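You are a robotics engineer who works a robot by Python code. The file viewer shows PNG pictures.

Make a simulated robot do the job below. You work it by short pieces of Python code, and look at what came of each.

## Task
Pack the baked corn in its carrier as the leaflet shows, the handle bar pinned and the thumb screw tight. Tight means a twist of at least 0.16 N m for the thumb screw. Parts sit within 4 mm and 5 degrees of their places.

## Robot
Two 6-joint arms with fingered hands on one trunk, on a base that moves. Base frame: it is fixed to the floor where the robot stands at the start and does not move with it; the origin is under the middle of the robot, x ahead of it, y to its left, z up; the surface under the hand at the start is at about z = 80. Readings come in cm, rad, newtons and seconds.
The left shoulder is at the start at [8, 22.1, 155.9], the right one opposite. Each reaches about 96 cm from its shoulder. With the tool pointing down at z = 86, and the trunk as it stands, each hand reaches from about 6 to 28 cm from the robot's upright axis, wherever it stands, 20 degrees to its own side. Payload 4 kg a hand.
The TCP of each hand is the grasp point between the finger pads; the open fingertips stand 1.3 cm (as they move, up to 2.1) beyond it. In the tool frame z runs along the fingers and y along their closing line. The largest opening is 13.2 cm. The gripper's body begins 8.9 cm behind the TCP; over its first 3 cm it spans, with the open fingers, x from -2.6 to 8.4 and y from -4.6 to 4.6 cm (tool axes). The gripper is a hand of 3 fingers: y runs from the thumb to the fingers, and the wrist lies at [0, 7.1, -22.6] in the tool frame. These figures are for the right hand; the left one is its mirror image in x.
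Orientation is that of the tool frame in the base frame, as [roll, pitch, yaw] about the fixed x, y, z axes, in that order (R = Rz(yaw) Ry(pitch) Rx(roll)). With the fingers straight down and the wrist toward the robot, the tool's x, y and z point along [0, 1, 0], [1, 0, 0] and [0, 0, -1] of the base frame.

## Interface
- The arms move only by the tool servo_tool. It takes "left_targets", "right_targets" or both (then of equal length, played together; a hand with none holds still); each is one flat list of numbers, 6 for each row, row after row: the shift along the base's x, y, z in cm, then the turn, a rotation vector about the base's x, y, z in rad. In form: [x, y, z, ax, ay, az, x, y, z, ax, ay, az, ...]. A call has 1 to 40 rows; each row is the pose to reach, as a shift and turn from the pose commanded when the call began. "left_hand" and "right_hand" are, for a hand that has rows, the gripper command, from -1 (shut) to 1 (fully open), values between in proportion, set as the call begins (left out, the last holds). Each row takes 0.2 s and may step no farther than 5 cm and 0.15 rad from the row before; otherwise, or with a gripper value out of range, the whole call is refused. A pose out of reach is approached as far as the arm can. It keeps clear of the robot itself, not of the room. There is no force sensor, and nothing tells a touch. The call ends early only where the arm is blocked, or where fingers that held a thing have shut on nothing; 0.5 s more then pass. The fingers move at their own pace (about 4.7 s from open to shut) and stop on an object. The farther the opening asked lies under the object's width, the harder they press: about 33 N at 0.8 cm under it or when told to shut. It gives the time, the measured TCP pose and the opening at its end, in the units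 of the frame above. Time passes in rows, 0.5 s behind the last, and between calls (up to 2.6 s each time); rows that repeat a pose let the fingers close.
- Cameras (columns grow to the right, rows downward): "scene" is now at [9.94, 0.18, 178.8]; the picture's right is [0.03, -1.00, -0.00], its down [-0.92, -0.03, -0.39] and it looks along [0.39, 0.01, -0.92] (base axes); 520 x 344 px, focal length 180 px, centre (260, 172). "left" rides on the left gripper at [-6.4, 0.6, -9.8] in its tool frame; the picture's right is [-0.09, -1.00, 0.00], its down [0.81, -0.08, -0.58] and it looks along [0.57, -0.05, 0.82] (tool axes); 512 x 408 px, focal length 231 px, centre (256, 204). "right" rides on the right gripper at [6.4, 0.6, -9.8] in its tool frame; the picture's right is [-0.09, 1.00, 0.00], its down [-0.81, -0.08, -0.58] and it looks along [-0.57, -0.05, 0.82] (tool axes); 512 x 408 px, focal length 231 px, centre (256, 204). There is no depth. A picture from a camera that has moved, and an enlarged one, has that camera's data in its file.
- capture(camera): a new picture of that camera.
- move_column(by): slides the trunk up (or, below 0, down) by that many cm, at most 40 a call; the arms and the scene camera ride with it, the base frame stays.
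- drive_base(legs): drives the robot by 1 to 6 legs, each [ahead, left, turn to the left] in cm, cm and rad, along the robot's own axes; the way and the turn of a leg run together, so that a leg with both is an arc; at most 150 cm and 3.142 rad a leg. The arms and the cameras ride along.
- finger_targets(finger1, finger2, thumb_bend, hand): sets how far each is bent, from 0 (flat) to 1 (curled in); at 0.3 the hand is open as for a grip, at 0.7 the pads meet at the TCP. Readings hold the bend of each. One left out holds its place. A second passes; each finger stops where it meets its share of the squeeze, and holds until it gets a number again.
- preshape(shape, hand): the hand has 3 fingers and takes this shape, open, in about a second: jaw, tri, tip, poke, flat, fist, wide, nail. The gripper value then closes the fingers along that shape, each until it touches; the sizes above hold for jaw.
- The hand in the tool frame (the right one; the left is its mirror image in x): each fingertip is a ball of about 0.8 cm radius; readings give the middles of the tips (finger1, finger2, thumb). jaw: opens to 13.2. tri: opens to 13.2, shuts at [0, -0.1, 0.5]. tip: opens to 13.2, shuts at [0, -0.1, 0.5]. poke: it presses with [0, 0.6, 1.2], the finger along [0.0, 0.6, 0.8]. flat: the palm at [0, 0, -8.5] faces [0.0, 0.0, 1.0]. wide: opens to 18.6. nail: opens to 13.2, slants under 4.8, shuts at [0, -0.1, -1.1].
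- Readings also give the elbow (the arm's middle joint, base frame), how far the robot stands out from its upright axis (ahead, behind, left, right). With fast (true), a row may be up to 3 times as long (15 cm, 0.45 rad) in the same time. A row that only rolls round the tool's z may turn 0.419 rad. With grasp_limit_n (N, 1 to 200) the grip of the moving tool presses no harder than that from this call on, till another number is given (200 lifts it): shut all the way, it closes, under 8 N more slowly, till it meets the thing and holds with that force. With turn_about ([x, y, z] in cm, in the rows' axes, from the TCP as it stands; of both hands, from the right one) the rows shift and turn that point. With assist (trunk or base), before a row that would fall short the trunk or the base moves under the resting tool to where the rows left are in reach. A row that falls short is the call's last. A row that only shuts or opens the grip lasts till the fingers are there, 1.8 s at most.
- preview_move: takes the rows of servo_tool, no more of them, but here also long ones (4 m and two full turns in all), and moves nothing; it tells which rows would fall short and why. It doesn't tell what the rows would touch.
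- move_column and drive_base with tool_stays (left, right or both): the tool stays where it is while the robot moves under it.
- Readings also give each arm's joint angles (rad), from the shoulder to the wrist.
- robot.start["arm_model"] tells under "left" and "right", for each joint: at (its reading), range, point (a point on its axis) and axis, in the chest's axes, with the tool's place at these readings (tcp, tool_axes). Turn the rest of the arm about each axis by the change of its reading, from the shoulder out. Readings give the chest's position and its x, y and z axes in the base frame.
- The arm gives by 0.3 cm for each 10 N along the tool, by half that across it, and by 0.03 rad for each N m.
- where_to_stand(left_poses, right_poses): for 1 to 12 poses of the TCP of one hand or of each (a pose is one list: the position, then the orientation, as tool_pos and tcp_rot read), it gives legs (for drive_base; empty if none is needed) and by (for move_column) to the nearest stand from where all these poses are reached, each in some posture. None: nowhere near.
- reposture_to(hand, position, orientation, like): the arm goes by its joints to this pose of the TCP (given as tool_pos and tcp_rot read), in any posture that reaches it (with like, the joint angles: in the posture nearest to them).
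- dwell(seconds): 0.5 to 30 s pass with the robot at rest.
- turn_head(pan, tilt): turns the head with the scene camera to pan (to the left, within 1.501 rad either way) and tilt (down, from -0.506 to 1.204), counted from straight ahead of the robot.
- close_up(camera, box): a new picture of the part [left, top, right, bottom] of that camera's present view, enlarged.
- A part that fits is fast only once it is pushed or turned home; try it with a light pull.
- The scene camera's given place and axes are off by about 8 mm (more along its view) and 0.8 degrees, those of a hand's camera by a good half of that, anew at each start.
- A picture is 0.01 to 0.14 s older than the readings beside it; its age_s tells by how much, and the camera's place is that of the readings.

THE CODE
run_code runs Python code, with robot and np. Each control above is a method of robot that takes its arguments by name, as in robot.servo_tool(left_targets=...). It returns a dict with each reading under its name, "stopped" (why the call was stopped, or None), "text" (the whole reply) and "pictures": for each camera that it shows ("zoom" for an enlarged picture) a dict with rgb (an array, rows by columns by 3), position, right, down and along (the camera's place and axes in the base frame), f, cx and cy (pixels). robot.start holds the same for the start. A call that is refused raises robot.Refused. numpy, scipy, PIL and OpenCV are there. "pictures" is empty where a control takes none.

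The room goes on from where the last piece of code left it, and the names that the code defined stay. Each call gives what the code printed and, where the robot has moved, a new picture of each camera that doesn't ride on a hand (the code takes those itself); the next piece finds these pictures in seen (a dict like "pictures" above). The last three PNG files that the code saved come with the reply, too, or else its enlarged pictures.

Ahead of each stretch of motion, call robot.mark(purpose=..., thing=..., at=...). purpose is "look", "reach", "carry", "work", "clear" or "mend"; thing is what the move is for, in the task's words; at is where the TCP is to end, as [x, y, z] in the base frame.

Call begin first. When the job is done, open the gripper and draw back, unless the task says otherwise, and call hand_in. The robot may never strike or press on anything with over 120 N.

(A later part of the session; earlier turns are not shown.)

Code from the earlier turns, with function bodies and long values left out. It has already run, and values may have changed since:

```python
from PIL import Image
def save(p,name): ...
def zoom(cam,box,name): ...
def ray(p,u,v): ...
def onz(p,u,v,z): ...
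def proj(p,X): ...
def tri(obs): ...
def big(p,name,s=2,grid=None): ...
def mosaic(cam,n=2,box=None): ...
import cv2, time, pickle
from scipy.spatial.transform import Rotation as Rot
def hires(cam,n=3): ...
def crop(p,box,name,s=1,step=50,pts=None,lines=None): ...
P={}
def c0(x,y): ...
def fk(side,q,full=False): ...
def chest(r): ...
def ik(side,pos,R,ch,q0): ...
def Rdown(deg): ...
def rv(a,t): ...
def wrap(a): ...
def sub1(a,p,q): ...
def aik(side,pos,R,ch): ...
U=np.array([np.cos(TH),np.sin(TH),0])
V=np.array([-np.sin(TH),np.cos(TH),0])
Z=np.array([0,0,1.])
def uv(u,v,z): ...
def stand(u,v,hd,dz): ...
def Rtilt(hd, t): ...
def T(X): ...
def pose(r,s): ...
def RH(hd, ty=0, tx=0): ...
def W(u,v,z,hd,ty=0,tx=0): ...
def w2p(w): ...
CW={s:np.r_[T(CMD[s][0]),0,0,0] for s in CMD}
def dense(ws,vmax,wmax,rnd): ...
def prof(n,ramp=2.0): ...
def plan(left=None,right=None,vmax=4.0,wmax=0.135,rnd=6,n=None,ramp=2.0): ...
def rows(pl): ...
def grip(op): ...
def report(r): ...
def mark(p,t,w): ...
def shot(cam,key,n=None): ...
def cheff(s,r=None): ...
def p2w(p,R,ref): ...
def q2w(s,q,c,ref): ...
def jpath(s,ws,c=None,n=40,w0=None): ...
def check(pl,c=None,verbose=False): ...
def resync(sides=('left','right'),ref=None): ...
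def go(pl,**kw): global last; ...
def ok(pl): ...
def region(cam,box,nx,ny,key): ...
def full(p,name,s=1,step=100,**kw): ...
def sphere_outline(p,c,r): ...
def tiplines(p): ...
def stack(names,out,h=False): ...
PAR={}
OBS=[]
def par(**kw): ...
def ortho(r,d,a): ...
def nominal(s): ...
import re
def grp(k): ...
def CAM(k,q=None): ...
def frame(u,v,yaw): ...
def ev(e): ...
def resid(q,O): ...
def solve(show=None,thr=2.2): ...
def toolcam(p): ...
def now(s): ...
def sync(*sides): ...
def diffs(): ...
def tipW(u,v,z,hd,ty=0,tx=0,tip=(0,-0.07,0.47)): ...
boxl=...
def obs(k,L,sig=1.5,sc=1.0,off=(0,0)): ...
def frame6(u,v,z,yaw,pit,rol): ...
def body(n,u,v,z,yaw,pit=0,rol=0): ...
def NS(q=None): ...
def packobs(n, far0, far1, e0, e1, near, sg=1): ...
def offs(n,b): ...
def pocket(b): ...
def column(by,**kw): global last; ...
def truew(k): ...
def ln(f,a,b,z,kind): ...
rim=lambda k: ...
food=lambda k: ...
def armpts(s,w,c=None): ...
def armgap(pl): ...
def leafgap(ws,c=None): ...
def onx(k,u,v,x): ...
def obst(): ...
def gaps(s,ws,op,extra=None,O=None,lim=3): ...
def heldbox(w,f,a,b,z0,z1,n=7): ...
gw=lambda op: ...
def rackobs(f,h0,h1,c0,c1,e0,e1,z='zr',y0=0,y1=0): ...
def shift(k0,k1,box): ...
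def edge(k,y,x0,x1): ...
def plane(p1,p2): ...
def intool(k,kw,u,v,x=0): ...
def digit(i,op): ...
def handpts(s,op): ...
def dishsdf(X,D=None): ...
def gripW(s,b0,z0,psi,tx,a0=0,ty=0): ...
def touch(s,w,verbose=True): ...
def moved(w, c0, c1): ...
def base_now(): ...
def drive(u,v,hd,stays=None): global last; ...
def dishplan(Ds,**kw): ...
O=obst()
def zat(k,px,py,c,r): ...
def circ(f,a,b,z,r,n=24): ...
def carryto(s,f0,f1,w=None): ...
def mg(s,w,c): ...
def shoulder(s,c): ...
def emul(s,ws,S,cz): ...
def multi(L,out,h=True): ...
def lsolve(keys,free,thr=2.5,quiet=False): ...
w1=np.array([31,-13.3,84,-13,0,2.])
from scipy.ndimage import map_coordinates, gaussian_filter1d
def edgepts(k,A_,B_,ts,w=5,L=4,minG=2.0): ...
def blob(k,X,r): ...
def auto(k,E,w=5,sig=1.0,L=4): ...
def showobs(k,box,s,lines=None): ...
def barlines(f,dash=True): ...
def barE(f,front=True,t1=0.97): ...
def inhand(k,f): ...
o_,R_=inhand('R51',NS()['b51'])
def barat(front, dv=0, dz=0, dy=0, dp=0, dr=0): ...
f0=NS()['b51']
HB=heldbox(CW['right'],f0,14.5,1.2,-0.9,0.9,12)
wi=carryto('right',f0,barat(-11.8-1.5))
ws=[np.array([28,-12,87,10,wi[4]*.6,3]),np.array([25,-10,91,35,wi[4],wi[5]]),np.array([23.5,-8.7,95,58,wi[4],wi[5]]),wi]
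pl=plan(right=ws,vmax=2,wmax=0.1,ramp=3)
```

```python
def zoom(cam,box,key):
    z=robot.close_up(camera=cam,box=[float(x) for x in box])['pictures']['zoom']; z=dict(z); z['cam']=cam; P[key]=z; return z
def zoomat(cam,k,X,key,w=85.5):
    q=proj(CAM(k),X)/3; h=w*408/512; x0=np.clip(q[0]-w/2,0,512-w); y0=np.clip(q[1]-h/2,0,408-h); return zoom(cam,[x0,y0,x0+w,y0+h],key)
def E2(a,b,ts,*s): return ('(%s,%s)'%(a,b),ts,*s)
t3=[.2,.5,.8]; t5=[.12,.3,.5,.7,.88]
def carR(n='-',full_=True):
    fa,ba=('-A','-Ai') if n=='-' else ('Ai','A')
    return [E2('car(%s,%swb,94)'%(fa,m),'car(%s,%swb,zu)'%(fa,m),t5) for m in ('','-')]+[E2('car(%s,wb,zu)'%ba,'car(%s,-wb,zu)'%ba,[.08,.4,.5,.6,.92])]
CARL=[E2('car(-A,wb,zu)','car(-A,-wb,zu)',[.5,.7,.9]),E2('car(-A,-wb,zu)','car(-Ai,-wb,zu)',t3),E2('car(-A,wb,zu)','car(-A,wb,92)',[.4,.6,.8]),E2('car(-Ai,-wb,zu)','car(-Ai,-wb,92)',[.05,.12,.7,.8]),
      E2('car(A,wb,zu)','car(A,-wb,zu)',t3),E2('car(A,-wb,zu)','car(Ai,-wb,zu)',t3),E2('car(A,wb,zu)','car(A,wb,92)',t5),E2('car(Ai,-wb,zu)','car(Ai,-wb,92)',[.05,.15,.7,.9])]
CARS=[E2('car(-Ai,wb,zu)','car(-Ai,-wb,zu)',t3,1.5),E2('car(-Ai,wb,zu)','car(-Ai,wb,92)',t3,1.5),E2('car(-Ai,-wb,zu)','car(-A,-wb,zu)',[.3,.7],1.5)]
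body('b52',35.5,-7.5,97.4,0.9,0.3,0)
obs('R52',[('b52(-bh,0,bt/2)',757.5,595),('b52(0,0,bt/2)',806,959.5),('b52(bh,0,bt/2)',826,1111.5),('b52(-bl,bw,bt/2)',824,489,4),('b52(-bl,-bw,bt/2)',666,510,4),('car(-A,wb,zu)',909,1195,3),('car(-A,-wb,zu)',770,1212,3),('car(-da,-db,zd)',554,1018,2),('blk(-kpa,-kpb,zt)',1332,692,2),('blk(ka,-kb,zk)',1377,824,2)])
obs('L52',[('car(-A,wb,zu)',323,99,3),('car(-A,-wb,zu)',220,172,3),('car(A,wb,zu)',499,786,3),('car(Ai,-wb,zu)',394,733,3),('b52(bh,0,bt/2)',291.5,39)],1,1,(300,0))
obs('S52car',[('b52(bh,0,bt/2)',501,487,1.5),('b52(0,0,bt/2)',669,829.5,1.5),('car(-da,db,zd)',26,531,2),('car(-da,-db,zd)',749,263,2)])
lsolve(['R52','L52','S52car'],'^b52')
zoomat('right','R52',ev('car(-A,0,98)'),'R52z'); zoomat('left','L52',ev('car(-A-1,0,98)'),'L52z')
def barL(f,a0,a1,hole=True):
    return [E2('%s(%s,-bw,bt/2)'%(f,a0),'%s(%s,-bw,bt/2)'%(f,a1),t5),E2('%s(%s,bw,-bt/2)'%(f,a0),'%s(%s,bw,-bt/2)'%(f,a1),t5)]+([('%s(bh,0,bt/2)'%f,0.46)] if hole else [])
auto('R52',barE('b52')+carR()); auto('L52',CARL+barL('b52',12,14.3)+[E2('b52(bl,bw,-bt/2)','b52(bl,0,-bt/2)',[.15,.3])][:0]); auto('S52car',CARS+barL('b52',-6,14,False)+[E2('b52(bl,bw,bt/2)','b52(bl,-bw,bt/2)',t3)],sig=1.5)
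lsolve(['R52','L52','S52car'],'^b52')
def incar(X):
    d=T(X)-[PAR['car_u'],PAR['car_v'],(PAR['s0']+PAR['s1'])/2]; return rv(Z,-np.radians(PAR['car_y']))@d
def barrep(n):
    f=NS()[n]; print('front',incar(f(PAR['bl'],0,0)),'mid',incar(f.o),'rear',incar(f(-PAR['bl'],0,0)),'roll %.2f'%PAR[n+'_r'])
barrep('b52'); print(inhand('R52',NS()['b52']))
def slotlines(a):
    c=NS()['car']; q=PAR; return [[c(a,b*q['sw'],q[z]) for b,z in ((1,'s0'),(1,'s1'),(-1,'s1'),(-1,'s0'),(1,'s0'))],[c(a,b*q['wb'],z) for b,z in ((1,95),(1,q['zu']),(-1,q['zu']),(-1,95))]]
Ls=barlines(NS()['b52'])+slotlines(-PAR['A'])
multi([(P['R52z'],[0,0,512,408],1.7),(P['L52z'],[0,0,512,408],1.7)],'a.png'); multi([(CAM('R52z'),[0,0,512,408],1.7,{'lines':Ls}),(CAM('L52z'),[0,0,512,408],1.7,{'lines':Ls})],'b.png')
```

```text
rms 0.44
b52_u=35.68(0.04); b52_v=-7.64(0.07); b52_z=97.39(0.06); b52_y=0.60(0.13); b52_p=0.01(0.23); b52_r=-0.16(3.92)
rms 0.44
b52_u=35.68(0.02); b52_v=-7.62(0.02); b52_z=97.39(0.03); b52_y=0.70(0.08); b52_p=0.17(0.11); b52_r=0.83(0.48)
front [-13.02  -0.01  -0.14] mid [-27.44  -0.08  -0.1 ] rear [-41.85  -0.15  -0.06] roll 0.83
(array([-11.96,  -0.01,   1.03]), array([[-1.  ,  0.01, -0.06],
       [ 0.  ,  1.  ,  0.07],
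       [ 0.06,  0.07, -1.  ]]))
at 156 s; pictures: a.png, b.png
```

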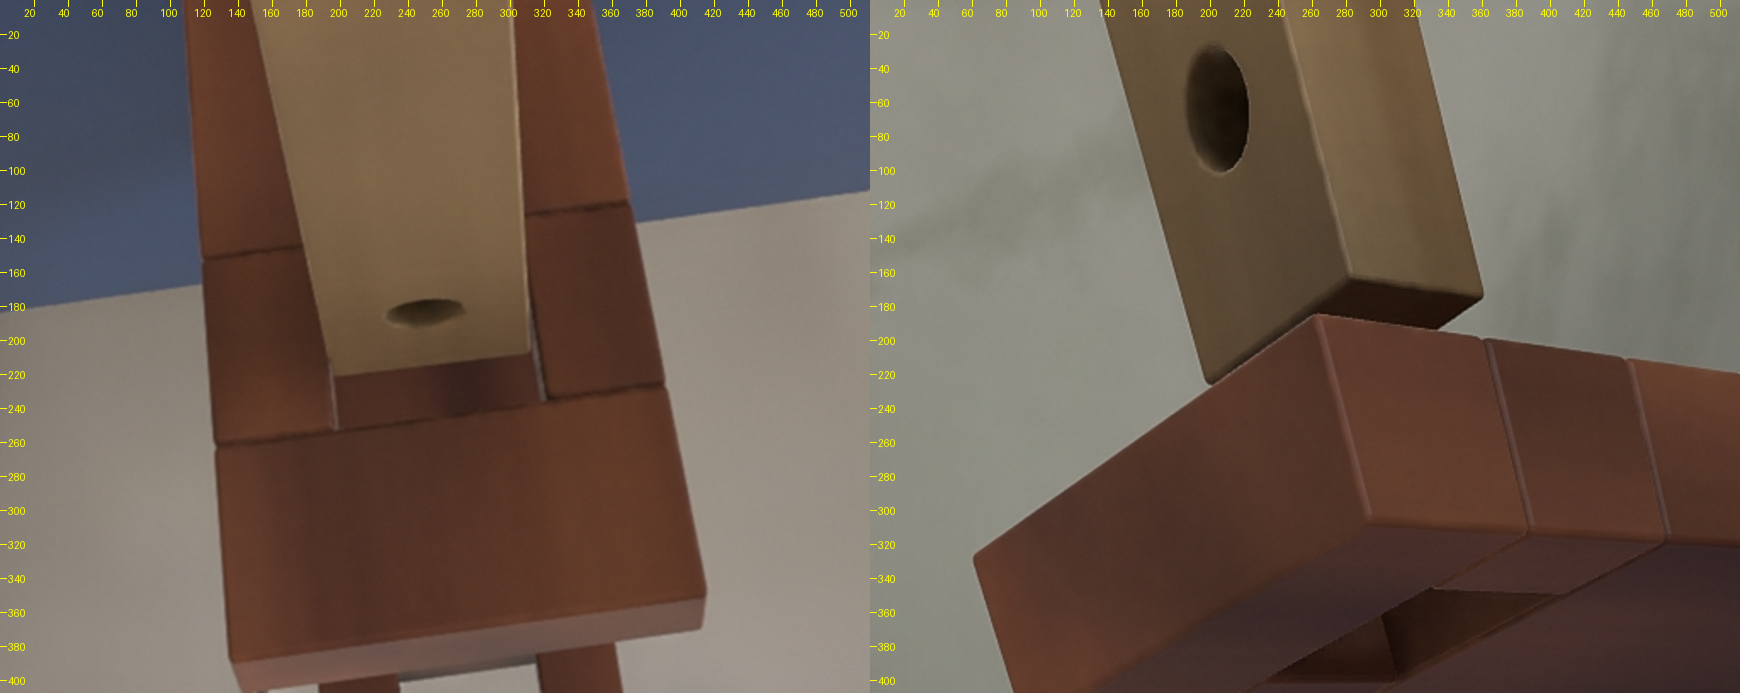

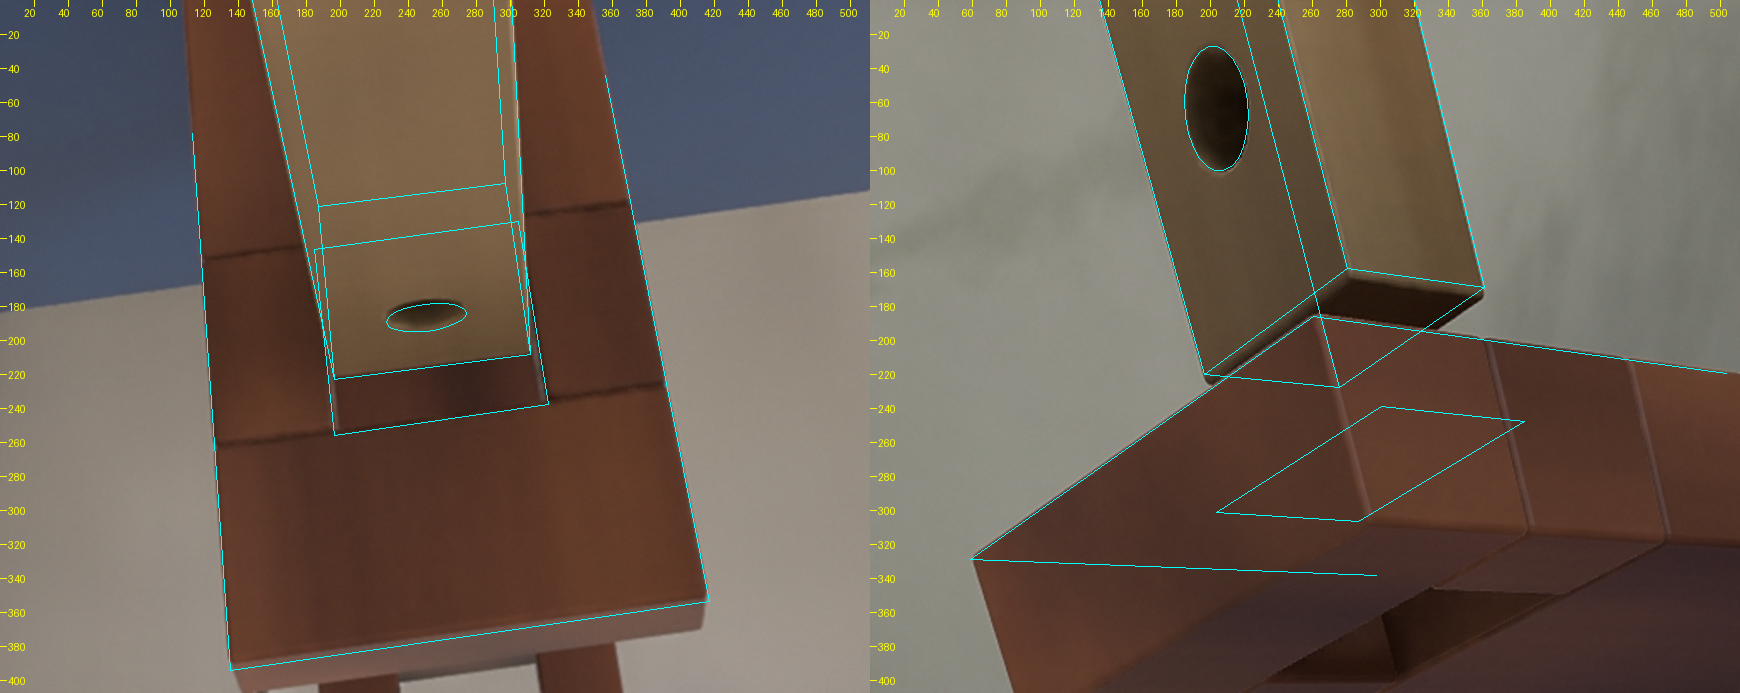

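```python
obs('R52z',[('car(-A,-wb,s0)',202,259),('car(-A,wb,s0)',629,201),('car(-A,-wb,s1)',215,447),('car(-A,wb,s1)',667,385),('car(-A,-sw,s1)',337,431),('car(-A,sw,s1)',544,402),('b52(bl,-bw,bt/2)',332,378),('b52(bl,bw,bt/2)',529,353),('b52(bh,0,bt/2)',425,314)],1.0,1.7)
obs('L52z',[('car(-A,wb,s1)',1487,337),('car(-A,wb,s0)',1626,357),('car(-Ai,wb,s1)',1531,534),('car(-Ai,wb,s0)',1668,541),('b52(bl,bw,bt/2)',1351,275),('b52(bl,bw,-bt/2)',1486,297),('b52(bl,-bw,bt/2)',1207,388),('b52(bh,0,bt/2)',1217,108),('car(-Ai,sw,s1)',1430,588),('car(-Ai,sw,s0)',1566,595),('car(-Ai,-sw,s0)',1399,681)],1.0,1.7,(-870/1.7,0))
OBS[:]=[o for o in OBS if not(o[0] in('R52','R51') and '(-bl,bw,-bt/2),' in o[1] and '(-bl,-bw,-bt/2))' in o[1])]
lsolve(['R52','L52','S52car','R52z','L52z'],'^(b52|bl$|bw|bt|sw)'); barrep('b52')
print(truew('R52'),CW['right'])
```

```text
rms 0.62
  big R52 (car(-Ai,wb,zu),car(-Ai,-wb,zu)) [-3.04  0.  ]
  big R52 (car(-Ai,wb,zu),car(-Ai,-wb,zu)) [-3.04  0.  ]
  big R52 (car(-Ai,wb,zu),car(-Ai,-wb,zu)) [-3.04  0.  ]
sw=1.30(0.01); bw=1.19(0.01); bl=14.49(0.01); bt=1.77(0.02); b52_u=35.68(0.01); b52_v=-7.63(0.02); b52_z=97.37(0.03); b52_y=0.70(0.07); b52_p=0.00(0.12); b52_r=0.80(0.34)
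front [-12.95  -0.02  -0.12] mid [-27.44  -0.09  -0.12] rear [-41.92  -0.16  -0.12] roll 0.80
[23.57 -7.76 97.82 75.32  3.07  4.56] [23.49 -7.75 97.94 74.83  3.28  4.71]
at 156 s; pictures: none, as the robot has not moved
```

```python
def seampts(k,e,ts,w=5,L=6,sgn=1):
    A_,B_=eval(e,NS()); c=CAM(k); im=P[k]['rgb'].astype(float).sum(2); out=[]
    for t in ts:
        X=A_+(B_-A_)*t; q=proj(c,X); d=proj(c,X+(B_-A_)*1e-3)-q; d/=np.linalg.norm(d); n=np.array([-d[1],d[0]])
        s=np.arange(-w-4,w+4.01,0.25); G=q+s[:,None,None]*n+np.arange(-L,L+.1)[None,:,None]*d-0.5
        if G.min()<0 or G[...,0].max()>im.shape[1]-1 or G[...,1].max()>im.shape[0]-1: continue
        g=sgn*gaussian_filter1d(map_coordinates(im,[G[...,1],G[...,0]],order=1).mean(1),5,order=2)[16:-16]; i=g.argmax()
        if 0<i<len(g)-1: out.append(q+n*s[16+i])
    OBS[:]=[o for o in OBS if not(o[0]==k and o[1]==e)]; obs(k,[(e,*q) for q in out],1.0)
def f6of(o,R):
    M=np.c_[U,V,Z].T@R; y=np.arctan2(M[1,0],M[0,0])
    for _ in range(4): r=Rot.from_matrix(rv(Z,-y)@M).as_rotvec(); y+=r[2]
    return (*T(o),np.degrees(y),np.degrees(r[1]),np.degrees(r[0]))
def predict(f0,w0,w1):
    p0,R0=w2p(w0); p1,R1=w2p(w1); dR=R1@R0.T; return f6of(p1+dR@(f0.o-p0),dR@f0.R)
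def meas1(n,pred):
    f='b%d'%n; R_,L_='R%d'%n,'L%d'%n; body(f,*[float(x) for x in pred])
    shot('right',R_); shot('left',L_); obs(R_,[]); obs(L_,[])
    zoomat('right',R_,ev('car(-A,0,98)'),R_+'z'); zoomat('left',L_,ev('car(-A-1,0,98)'),L_+'z'); K=[R_,L_,R_+'z',L_+'z']
    for w in (12,5,3):
        fr=incar(NS()[f](PAR['bl'],0,0))[0]; a1=min(14.3,PAR['bl']-fr-13.0); vis=fr<-11.75
        auto(R_,[e for e in barE(f,vis,min(0.97,(PAR['bl']*2-fr-12.3)/2/PAR['bl'])) if '(-bl,-bw,-bt/2))' not in e[0]]+carR()[:2],w); auto(L_,CARL+barL(f,a1-2,a1,fr<-11.8),w)
        if w<12:
            for z in ('s0','s1'): seampts(R_+'z','(car(-A,wb,%s),car(-A,-wb,%s))'%(z,z),[.06,.13,.2,.8,.87,.94],2*w)
            auto(L_+'z',barL(f,a1-2,a1,fr<-11.8)+CARL[:4],w)
            if vis: auto(R_+'z',barE(f)[-1:],w)
        lsolve(K,'^'+f,quiet=True,thr=2.5 if w==3 else 99)
    barrep(f); print('in hand',np.round(inhand(R_,NS()[f])[0],3),'true',truew(R_),'cmd',CW['right'])
    Ls=barlines(NS()[f])+slotlines(-PAR['A'])
    multi([(P[R_+'z'],[0,0,512,408],1.5),(P[L_+'z'],[0,0,512,408],1.5)],'/tmp/a.bmp'); multi([showobs(R_+'z',[0,0,512,408],1.5,Ls),showobs(L_+'z',[0,0,512,408],1.5,Ls)],'/tmp/b.bmp'); stack(['/tmp/a.bmp','/tmp/b.bmp'],'a.png')
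f0=NS()['b52']; w0=CW['right'].copy(); w=carryto('right',f0,barat(-12.1)); print(w-w0)
pl=plan(right=[w],vmax=0.6,wmax=0.02)
if ok(pl):
    mark('carry','handle bar',[48.6,-7.55,98.05]); r=go(pl); meas1(53,predict(f0,w0,w))
```

```text
[ 0.85  0.16  0.12 -0.23  0.02 -0.8 ]
right 4 rows; min margin 0.28 min reach 31.1 max dq 0.01 end q [-0.77 -0.59  0.    2.15 -0.62 -1.72 -1.24]
left uvz [ 62.91   4.65 109.43] err [-0.17  0.1   0.13] rot err(mrad) [7.7 1.  1.6] open 7.15 [0.48, 0.48, 0.48]
right uvz [24.49 -7.67 97.99] err [ 0.14 -0.09 -0.07] rot err(mrad) [-1.7  1.5  5.1] open 2.11 [0.65, 0.65, 0.63]
t 156.9 stopped None chest [12.95, 12.86, 158.63]
   right joints allow a turn about the tool's z of : [0.524, -1.222]
rms 0.46
rms 0.55
rms 0.35
front [-12.07  -0.11   0.01] mid [-26.55  -0.03  -0.02] rear [-41.04   0.05  -0.06] roll 0.24
in hand [-12.07  -0.02   1.11] true [24.46 -7.57 97.9  74.74  3.2   3.8 ] cmd [24.35 -7.59 98.06 74.6   3.3   3.91]
at 157 s; pictures: scene, a.png
```

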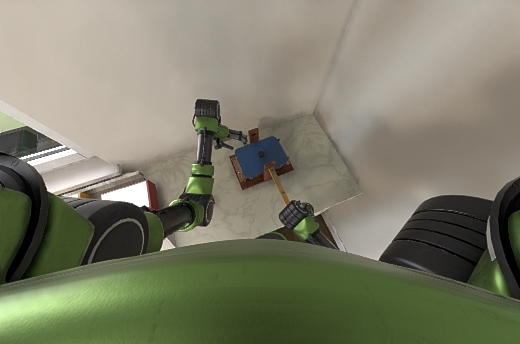

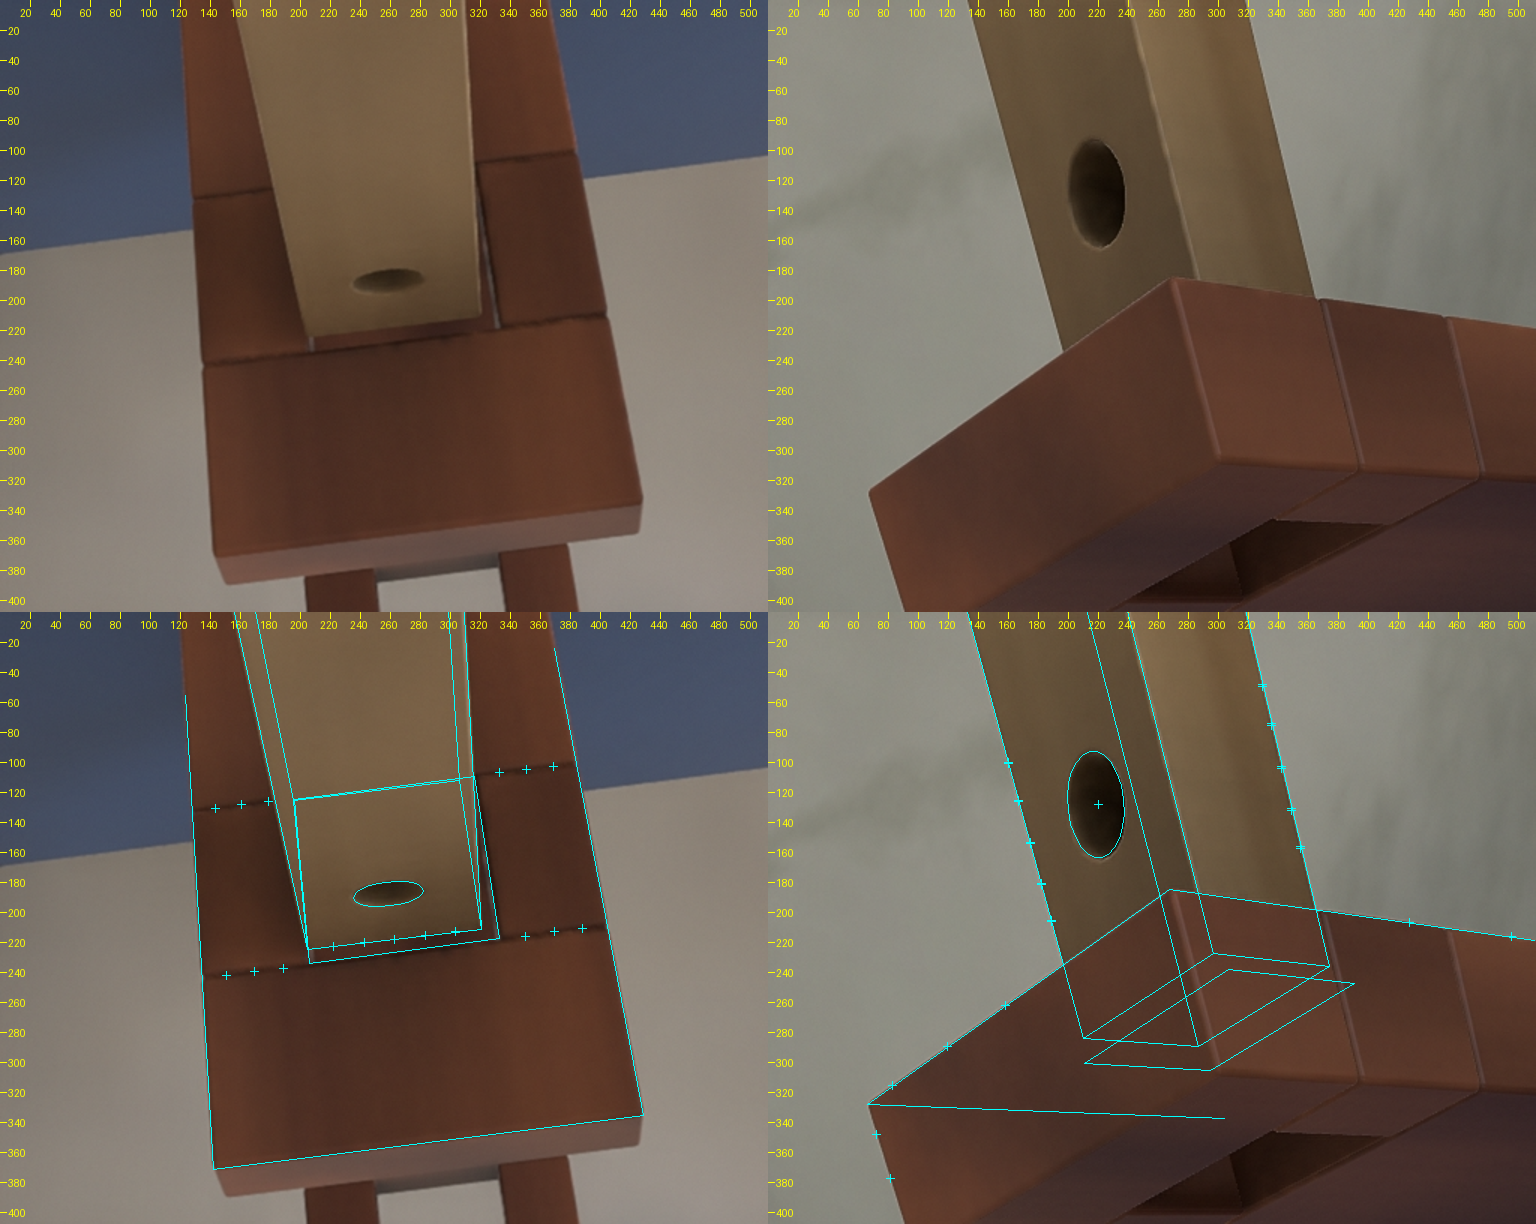

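```python
def step(n0,n1,d,fn=None,rowsN=2,**kw):
    f0=NS()['b%d'%n0]; w0=CW['right'].copy(); D=np.atleast_2d(np.array(d,float)); D[:,:3]=D[:,:3]@rv(Z,np.radians(PAR['car_y'])).T
    pl={'right':w0+D}
    if ok(pl):
        r=go(pl,**kw); (fn or meas1)(n1,predict(f0,w0,CW['right'])); return r
r=step(53,54,[[0.08,0.07,0,0,0,0],[0.18,0.11,-0.01,0,0,0]])
```

```text
right 2 rows; min margin 0.28 min reach 30.8 max dq 0.00 end q [-0.77 -0.58  0.    2.14 -0.61 -1.72 -1.24]
left uvz [ 62.89   4.65 109.42] err [-0.19  0.09  0.12] rot err(mrad) [7.7 1.  1.6] open 7.15 [0.48, 0.48, 0.48]
right uvz [24.6  -7.49 97.98] err [ 0.07 -0.01 -0.07] rot err(mrad) [-1.7  1.5  5.1] open 2.11 [0.65, 0.65, 0.63]
t 157.6 stopped None chest [12.93, 12.86, 158.63]
   right joints allow a turn about the tool's z of : [0.524, -1.222]
rms 1.00
rms 0.41
rms 0.33
front [-11.9   -0.05   0.14] mid [-26.38   0.06   0.04] rear [-40.87   0.17  -0.06] roll 0.30
in hand [-12.07  -0.05   1.07] true [24.62 -7.44 97.9  74.73  3.31  3.84] cmd [24.53 -7.47 98.05 74.6   3.3   3.91]
at 158 s; pictures: scene, a.png
```

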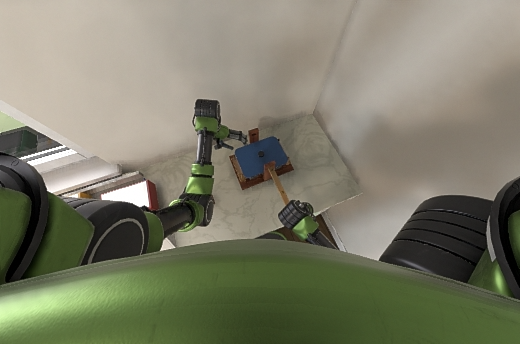

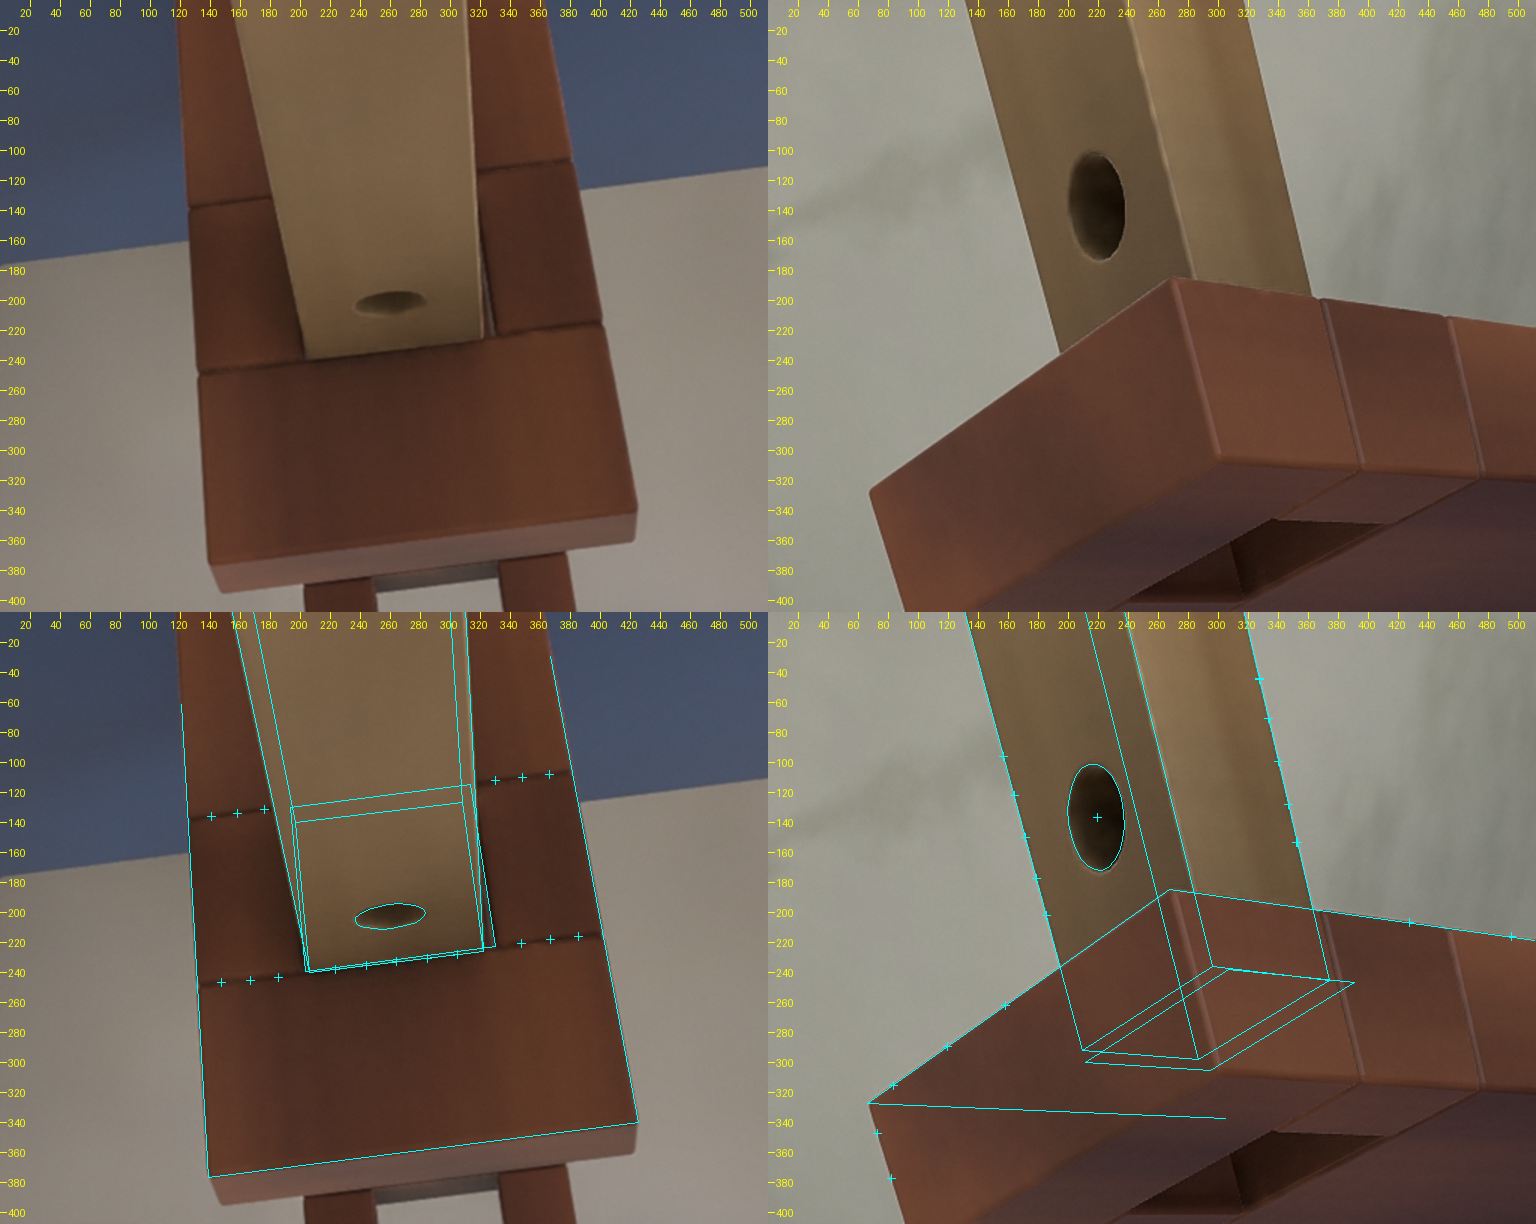

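```python
meas1(55,[PAR['b54_'+k] for k in 'uvzypr'])
for n in (52,53,54,55): print(n,[np.round(o[3],2) for o in OBS if o[0]=='R%d'%n and re.match(r'b\d+\((bh|0|-bh),0',o[1])])
```

```text
rms 1.34
rms 0.41
rms 0.34
front [-11.9   -0.05   0.14] mid [-26.38   0.06   0.04] rear [-40.87   0.17  -0.06] roll 0.29
in hand [-12.07  -0.05   1.07] true [24.63 -7.44 97.9  74.73  3.31  3.83] cmd [24.53 -7.47 98.05 74.6   3.3   3.91]
52 [array([757.15, 595.13]), array([806.25, 960.2 ]), array([ 826.97, 1112.05])]
53 [array([757.23, 595.13]), array([806.25, 960.29]), array([ 827.14, 1112.15])]
54 [array([756.46, 595.1 ]), array([805.42, 961.5 ]), array([ 825.97, 1114.45])]
55 [array([756.61, 595.1 ]), array([805.48, 961.51]), array([ 825.96, 1114.48])]
at 158 s; pictures: a.png
```

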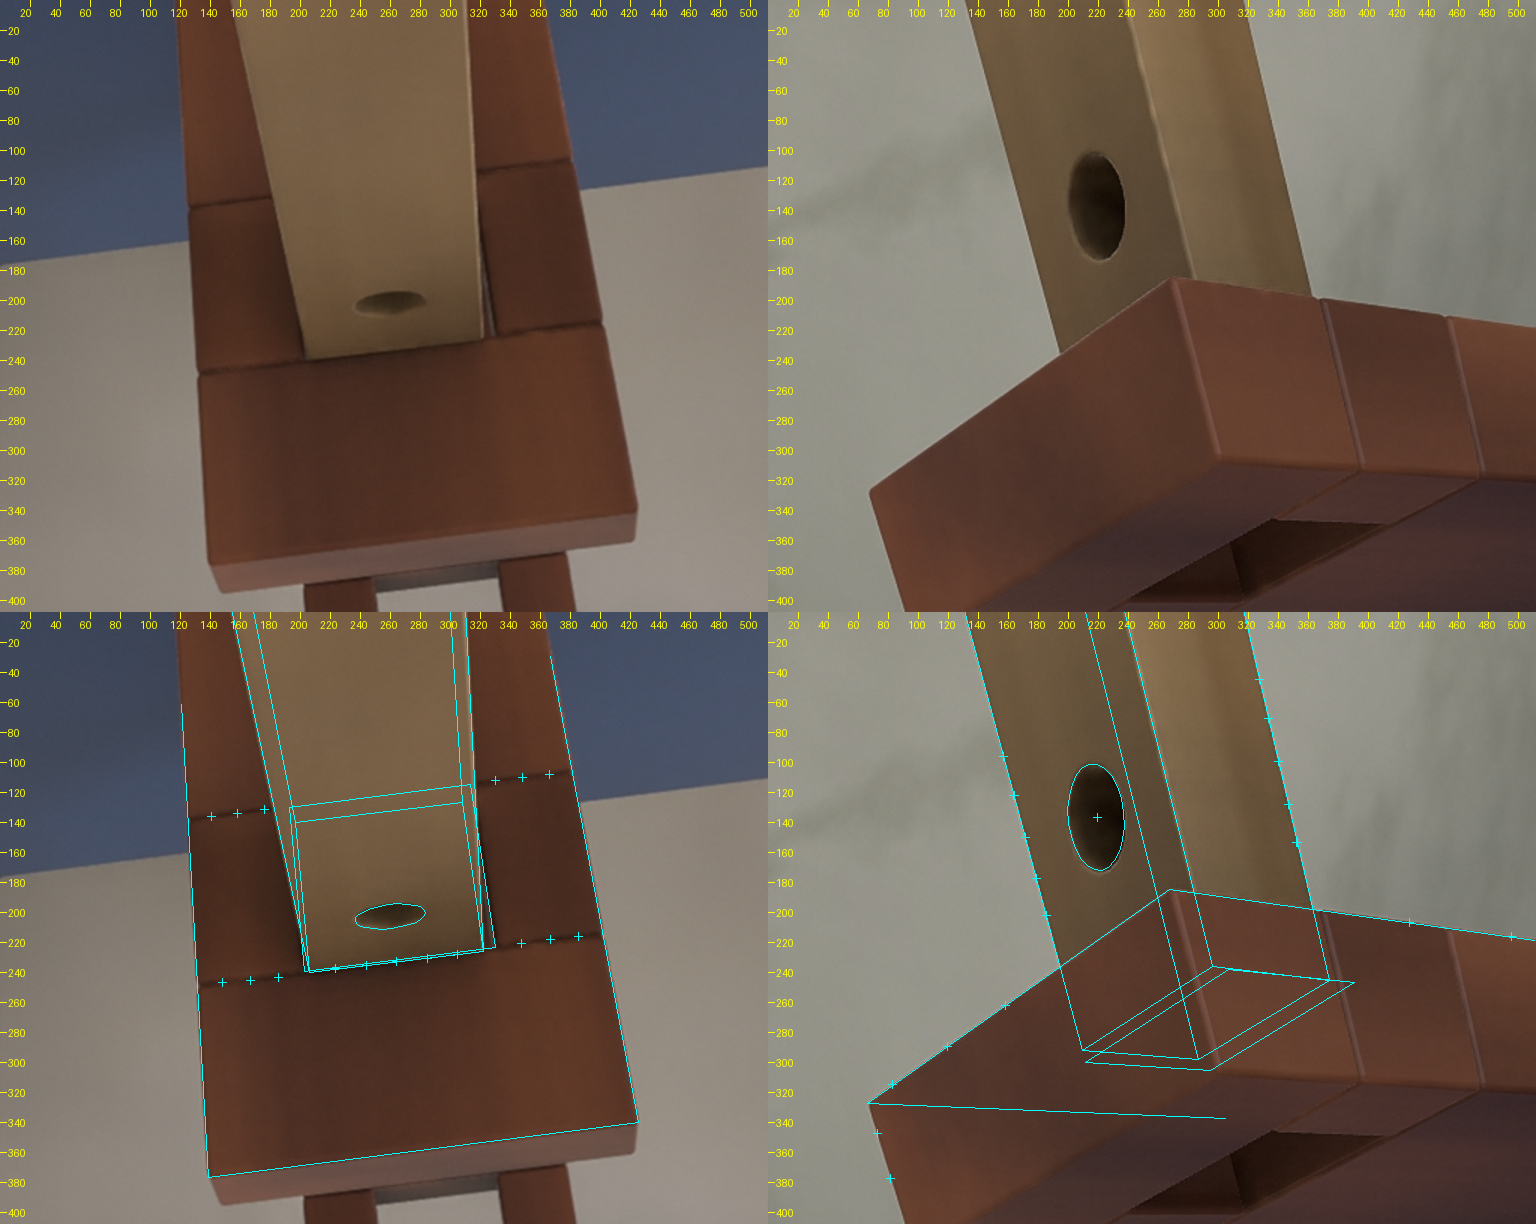

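```python
r=step(55,56,[[0.0,0.03,-0.09,0,0,0],[0.04,0.04,-0.115,0,0,0],[0.22,0.04,-0.115,0,0,0],[0.45,0.04,-0.115,0,0,0]])
for n in (55,56): print(n,[np.round(o[3],2) for o in OBS if o[0]=='R%d'%n and re.match(r'b\d+\((bh|0|-bh),0',o[1])])
```

```text
right 4 rows; min margin 0.29 min reach 30.6 max dq 0.01 end q [-0.76 -0.56  0.    2.13 -0.62 -1.72 -1.25]
left uvz [ 62.9    4.65 109.43] err [-0.18  0.1   0.13] rot err(mrad) [7.7 1.  1.6] open 7.15 [0.48, 0.48, 0.48]
right uvz [25.1  -7.55 97.87] err [ 0.12 -0.12 -0.06] rot err(mrad) [-1.7  1.5  5.1] open 2.11 [0.65, 0.65, 0.63]
t 158.8 stopped None chest [12.94, 12.86, 158.63]
   right joints allow a turn about the tool's z of : [0.524, -1.222]
rms 0.36
rms 0.32
rms 0.31
front [-11.36  -0.02   0.06] mid [-25.85   0.04  -0.08] rear [-40.33   0.09  -0.22] roll 1.13
in hand [-12.09  -0.04   1.07] true [25.14 -7.51 97.79 74.9   3.26  3.89] cmd [24.98 -7.43 97.93 74.6   3.3   3.91]
55 [array([756.61, 595.1 ]), array([805.48, 961.51]), array([ 825.96, 1114.48])]
56 [array([756.37, 595.18]), array([805.22, 961.33])]
at 159 s; pictures: scene, a.png
```

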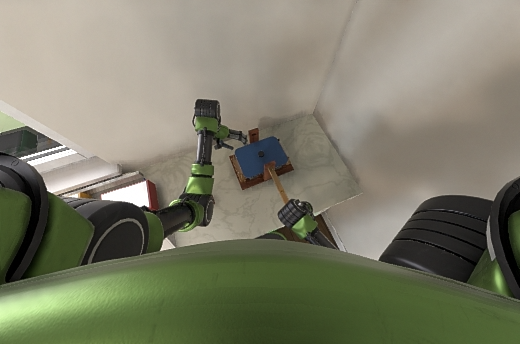

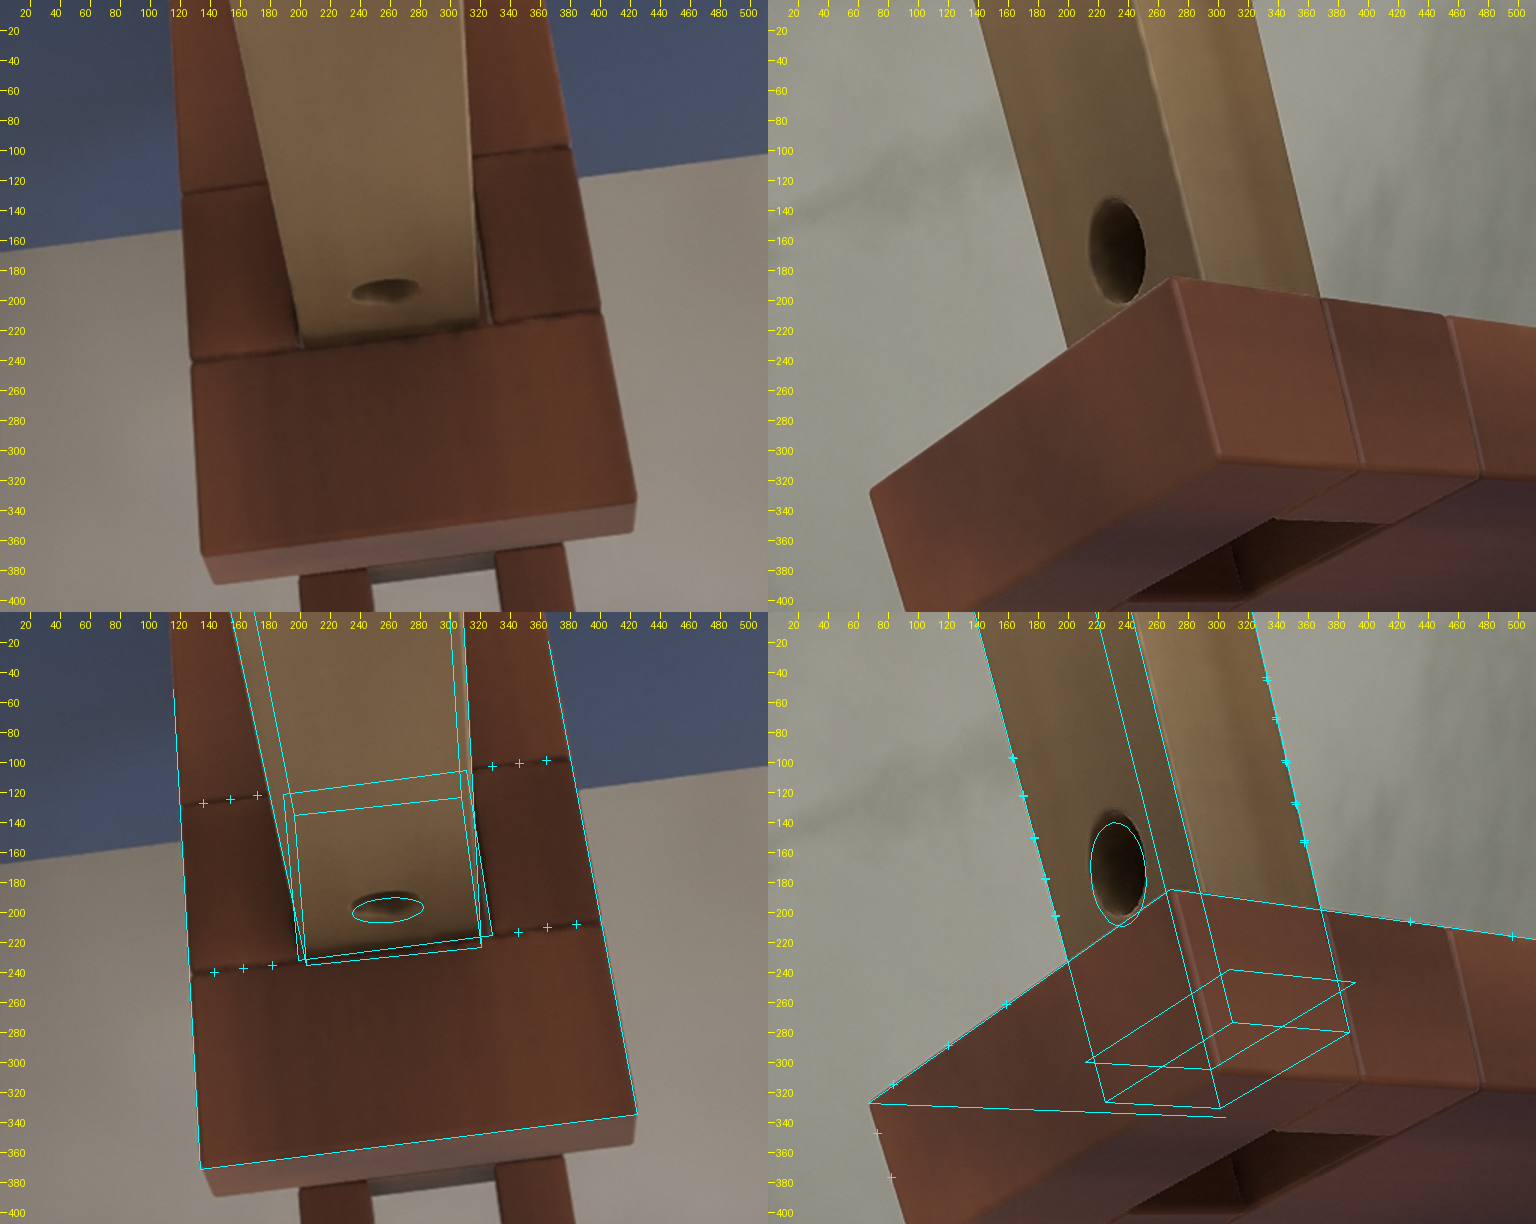

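```python
def tshift(a,b,box,m=14):
    x0,y0,x1,y1=box; g=lambda im:cv2.GaussianBlur(np.asarray(im,'float32'),(0,0),0.8)
    A_=g(a['rgb'])[y0:y1,x0:x1]; B_=g(b['rgb'])[max(y0-m,0):y1+m,max(x0-m,0):x1+m]; R=cv2.matchTemplate(B_,A_,cv2.TM_CCOEFF_NORMED); _,s,_,l=cv2.minMaxLoc(R)
    return np.array(l)-[x0-max(x0-m,0),y0-max(y0-m,0)],round(s,2)
cap=lambda c:robot.capture(camera=c)['pictures'][c]
refL,refR=cap('left'),cap('right')
def still():
    a=tshift(refL,cap('left'),[380,20,445,210]); b=tshift(refR,cap('right'),[228,172,270,215]); print('carrier',a,'bar in hand',b); return np.abs(a[0]).max()<=1 and np.abs(b[0]).max()<=1
w56=CW['right'].copy(); ca=rv(Z,np.radians(PAR['car_y']))
def along(d): k=min(1,d/8); return w56+np.r_[ca@[d,-0.15*k,0.14*k],0.3*k,-0.3*k,-0.3*k]
good=True
for d in (4,12,20.8):
    pl=plan(right=[along(x) for x in ((8,12) if d==12 else (d,))],vmax=1.5,rnd=1)
    if not(good and ok(pl)): break
    r=go(pl); good=(not r['bad']) and still()
shot('right','R57'); shot('left','L57')
Image.fromarray(P['L57']['rgb'][:820,300:1100]).save('a.png'); Image.fromarray(P['R57']['rgb']).save('b.png')
```

```text
right 5 rows; min margin 0.28 min reach 28.9 max dq 0.04 end q [-0.71 -0.46  0.    2.07 -0.63 -1.73 -1.33]
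left uvz [ 62.9    4.67 109.43] err [-0.18  0.12  0.13] rot err(mrad) [7.7 1.  1.6] open 7.15 [0.48, 0.48, 0.48]
right uvz [29.11 -7.34 97.89] err [ 0.14  0.14 -0.11] rot err(mrad) [ 0.9 -1.1  2.6] open 2.11 [0.66, 0.66, 0.63]
t 160.3 stopped None chest [12.96, 12.86, 158.63]
   right joints allow a turn about the tool's z of : [0.524, -1.396]
carrier (array([0, 0]), 1.0) bar in hand (array([-2,  0]), 0.99)
at 160 s; pictures: scene, a.png, b.png
```

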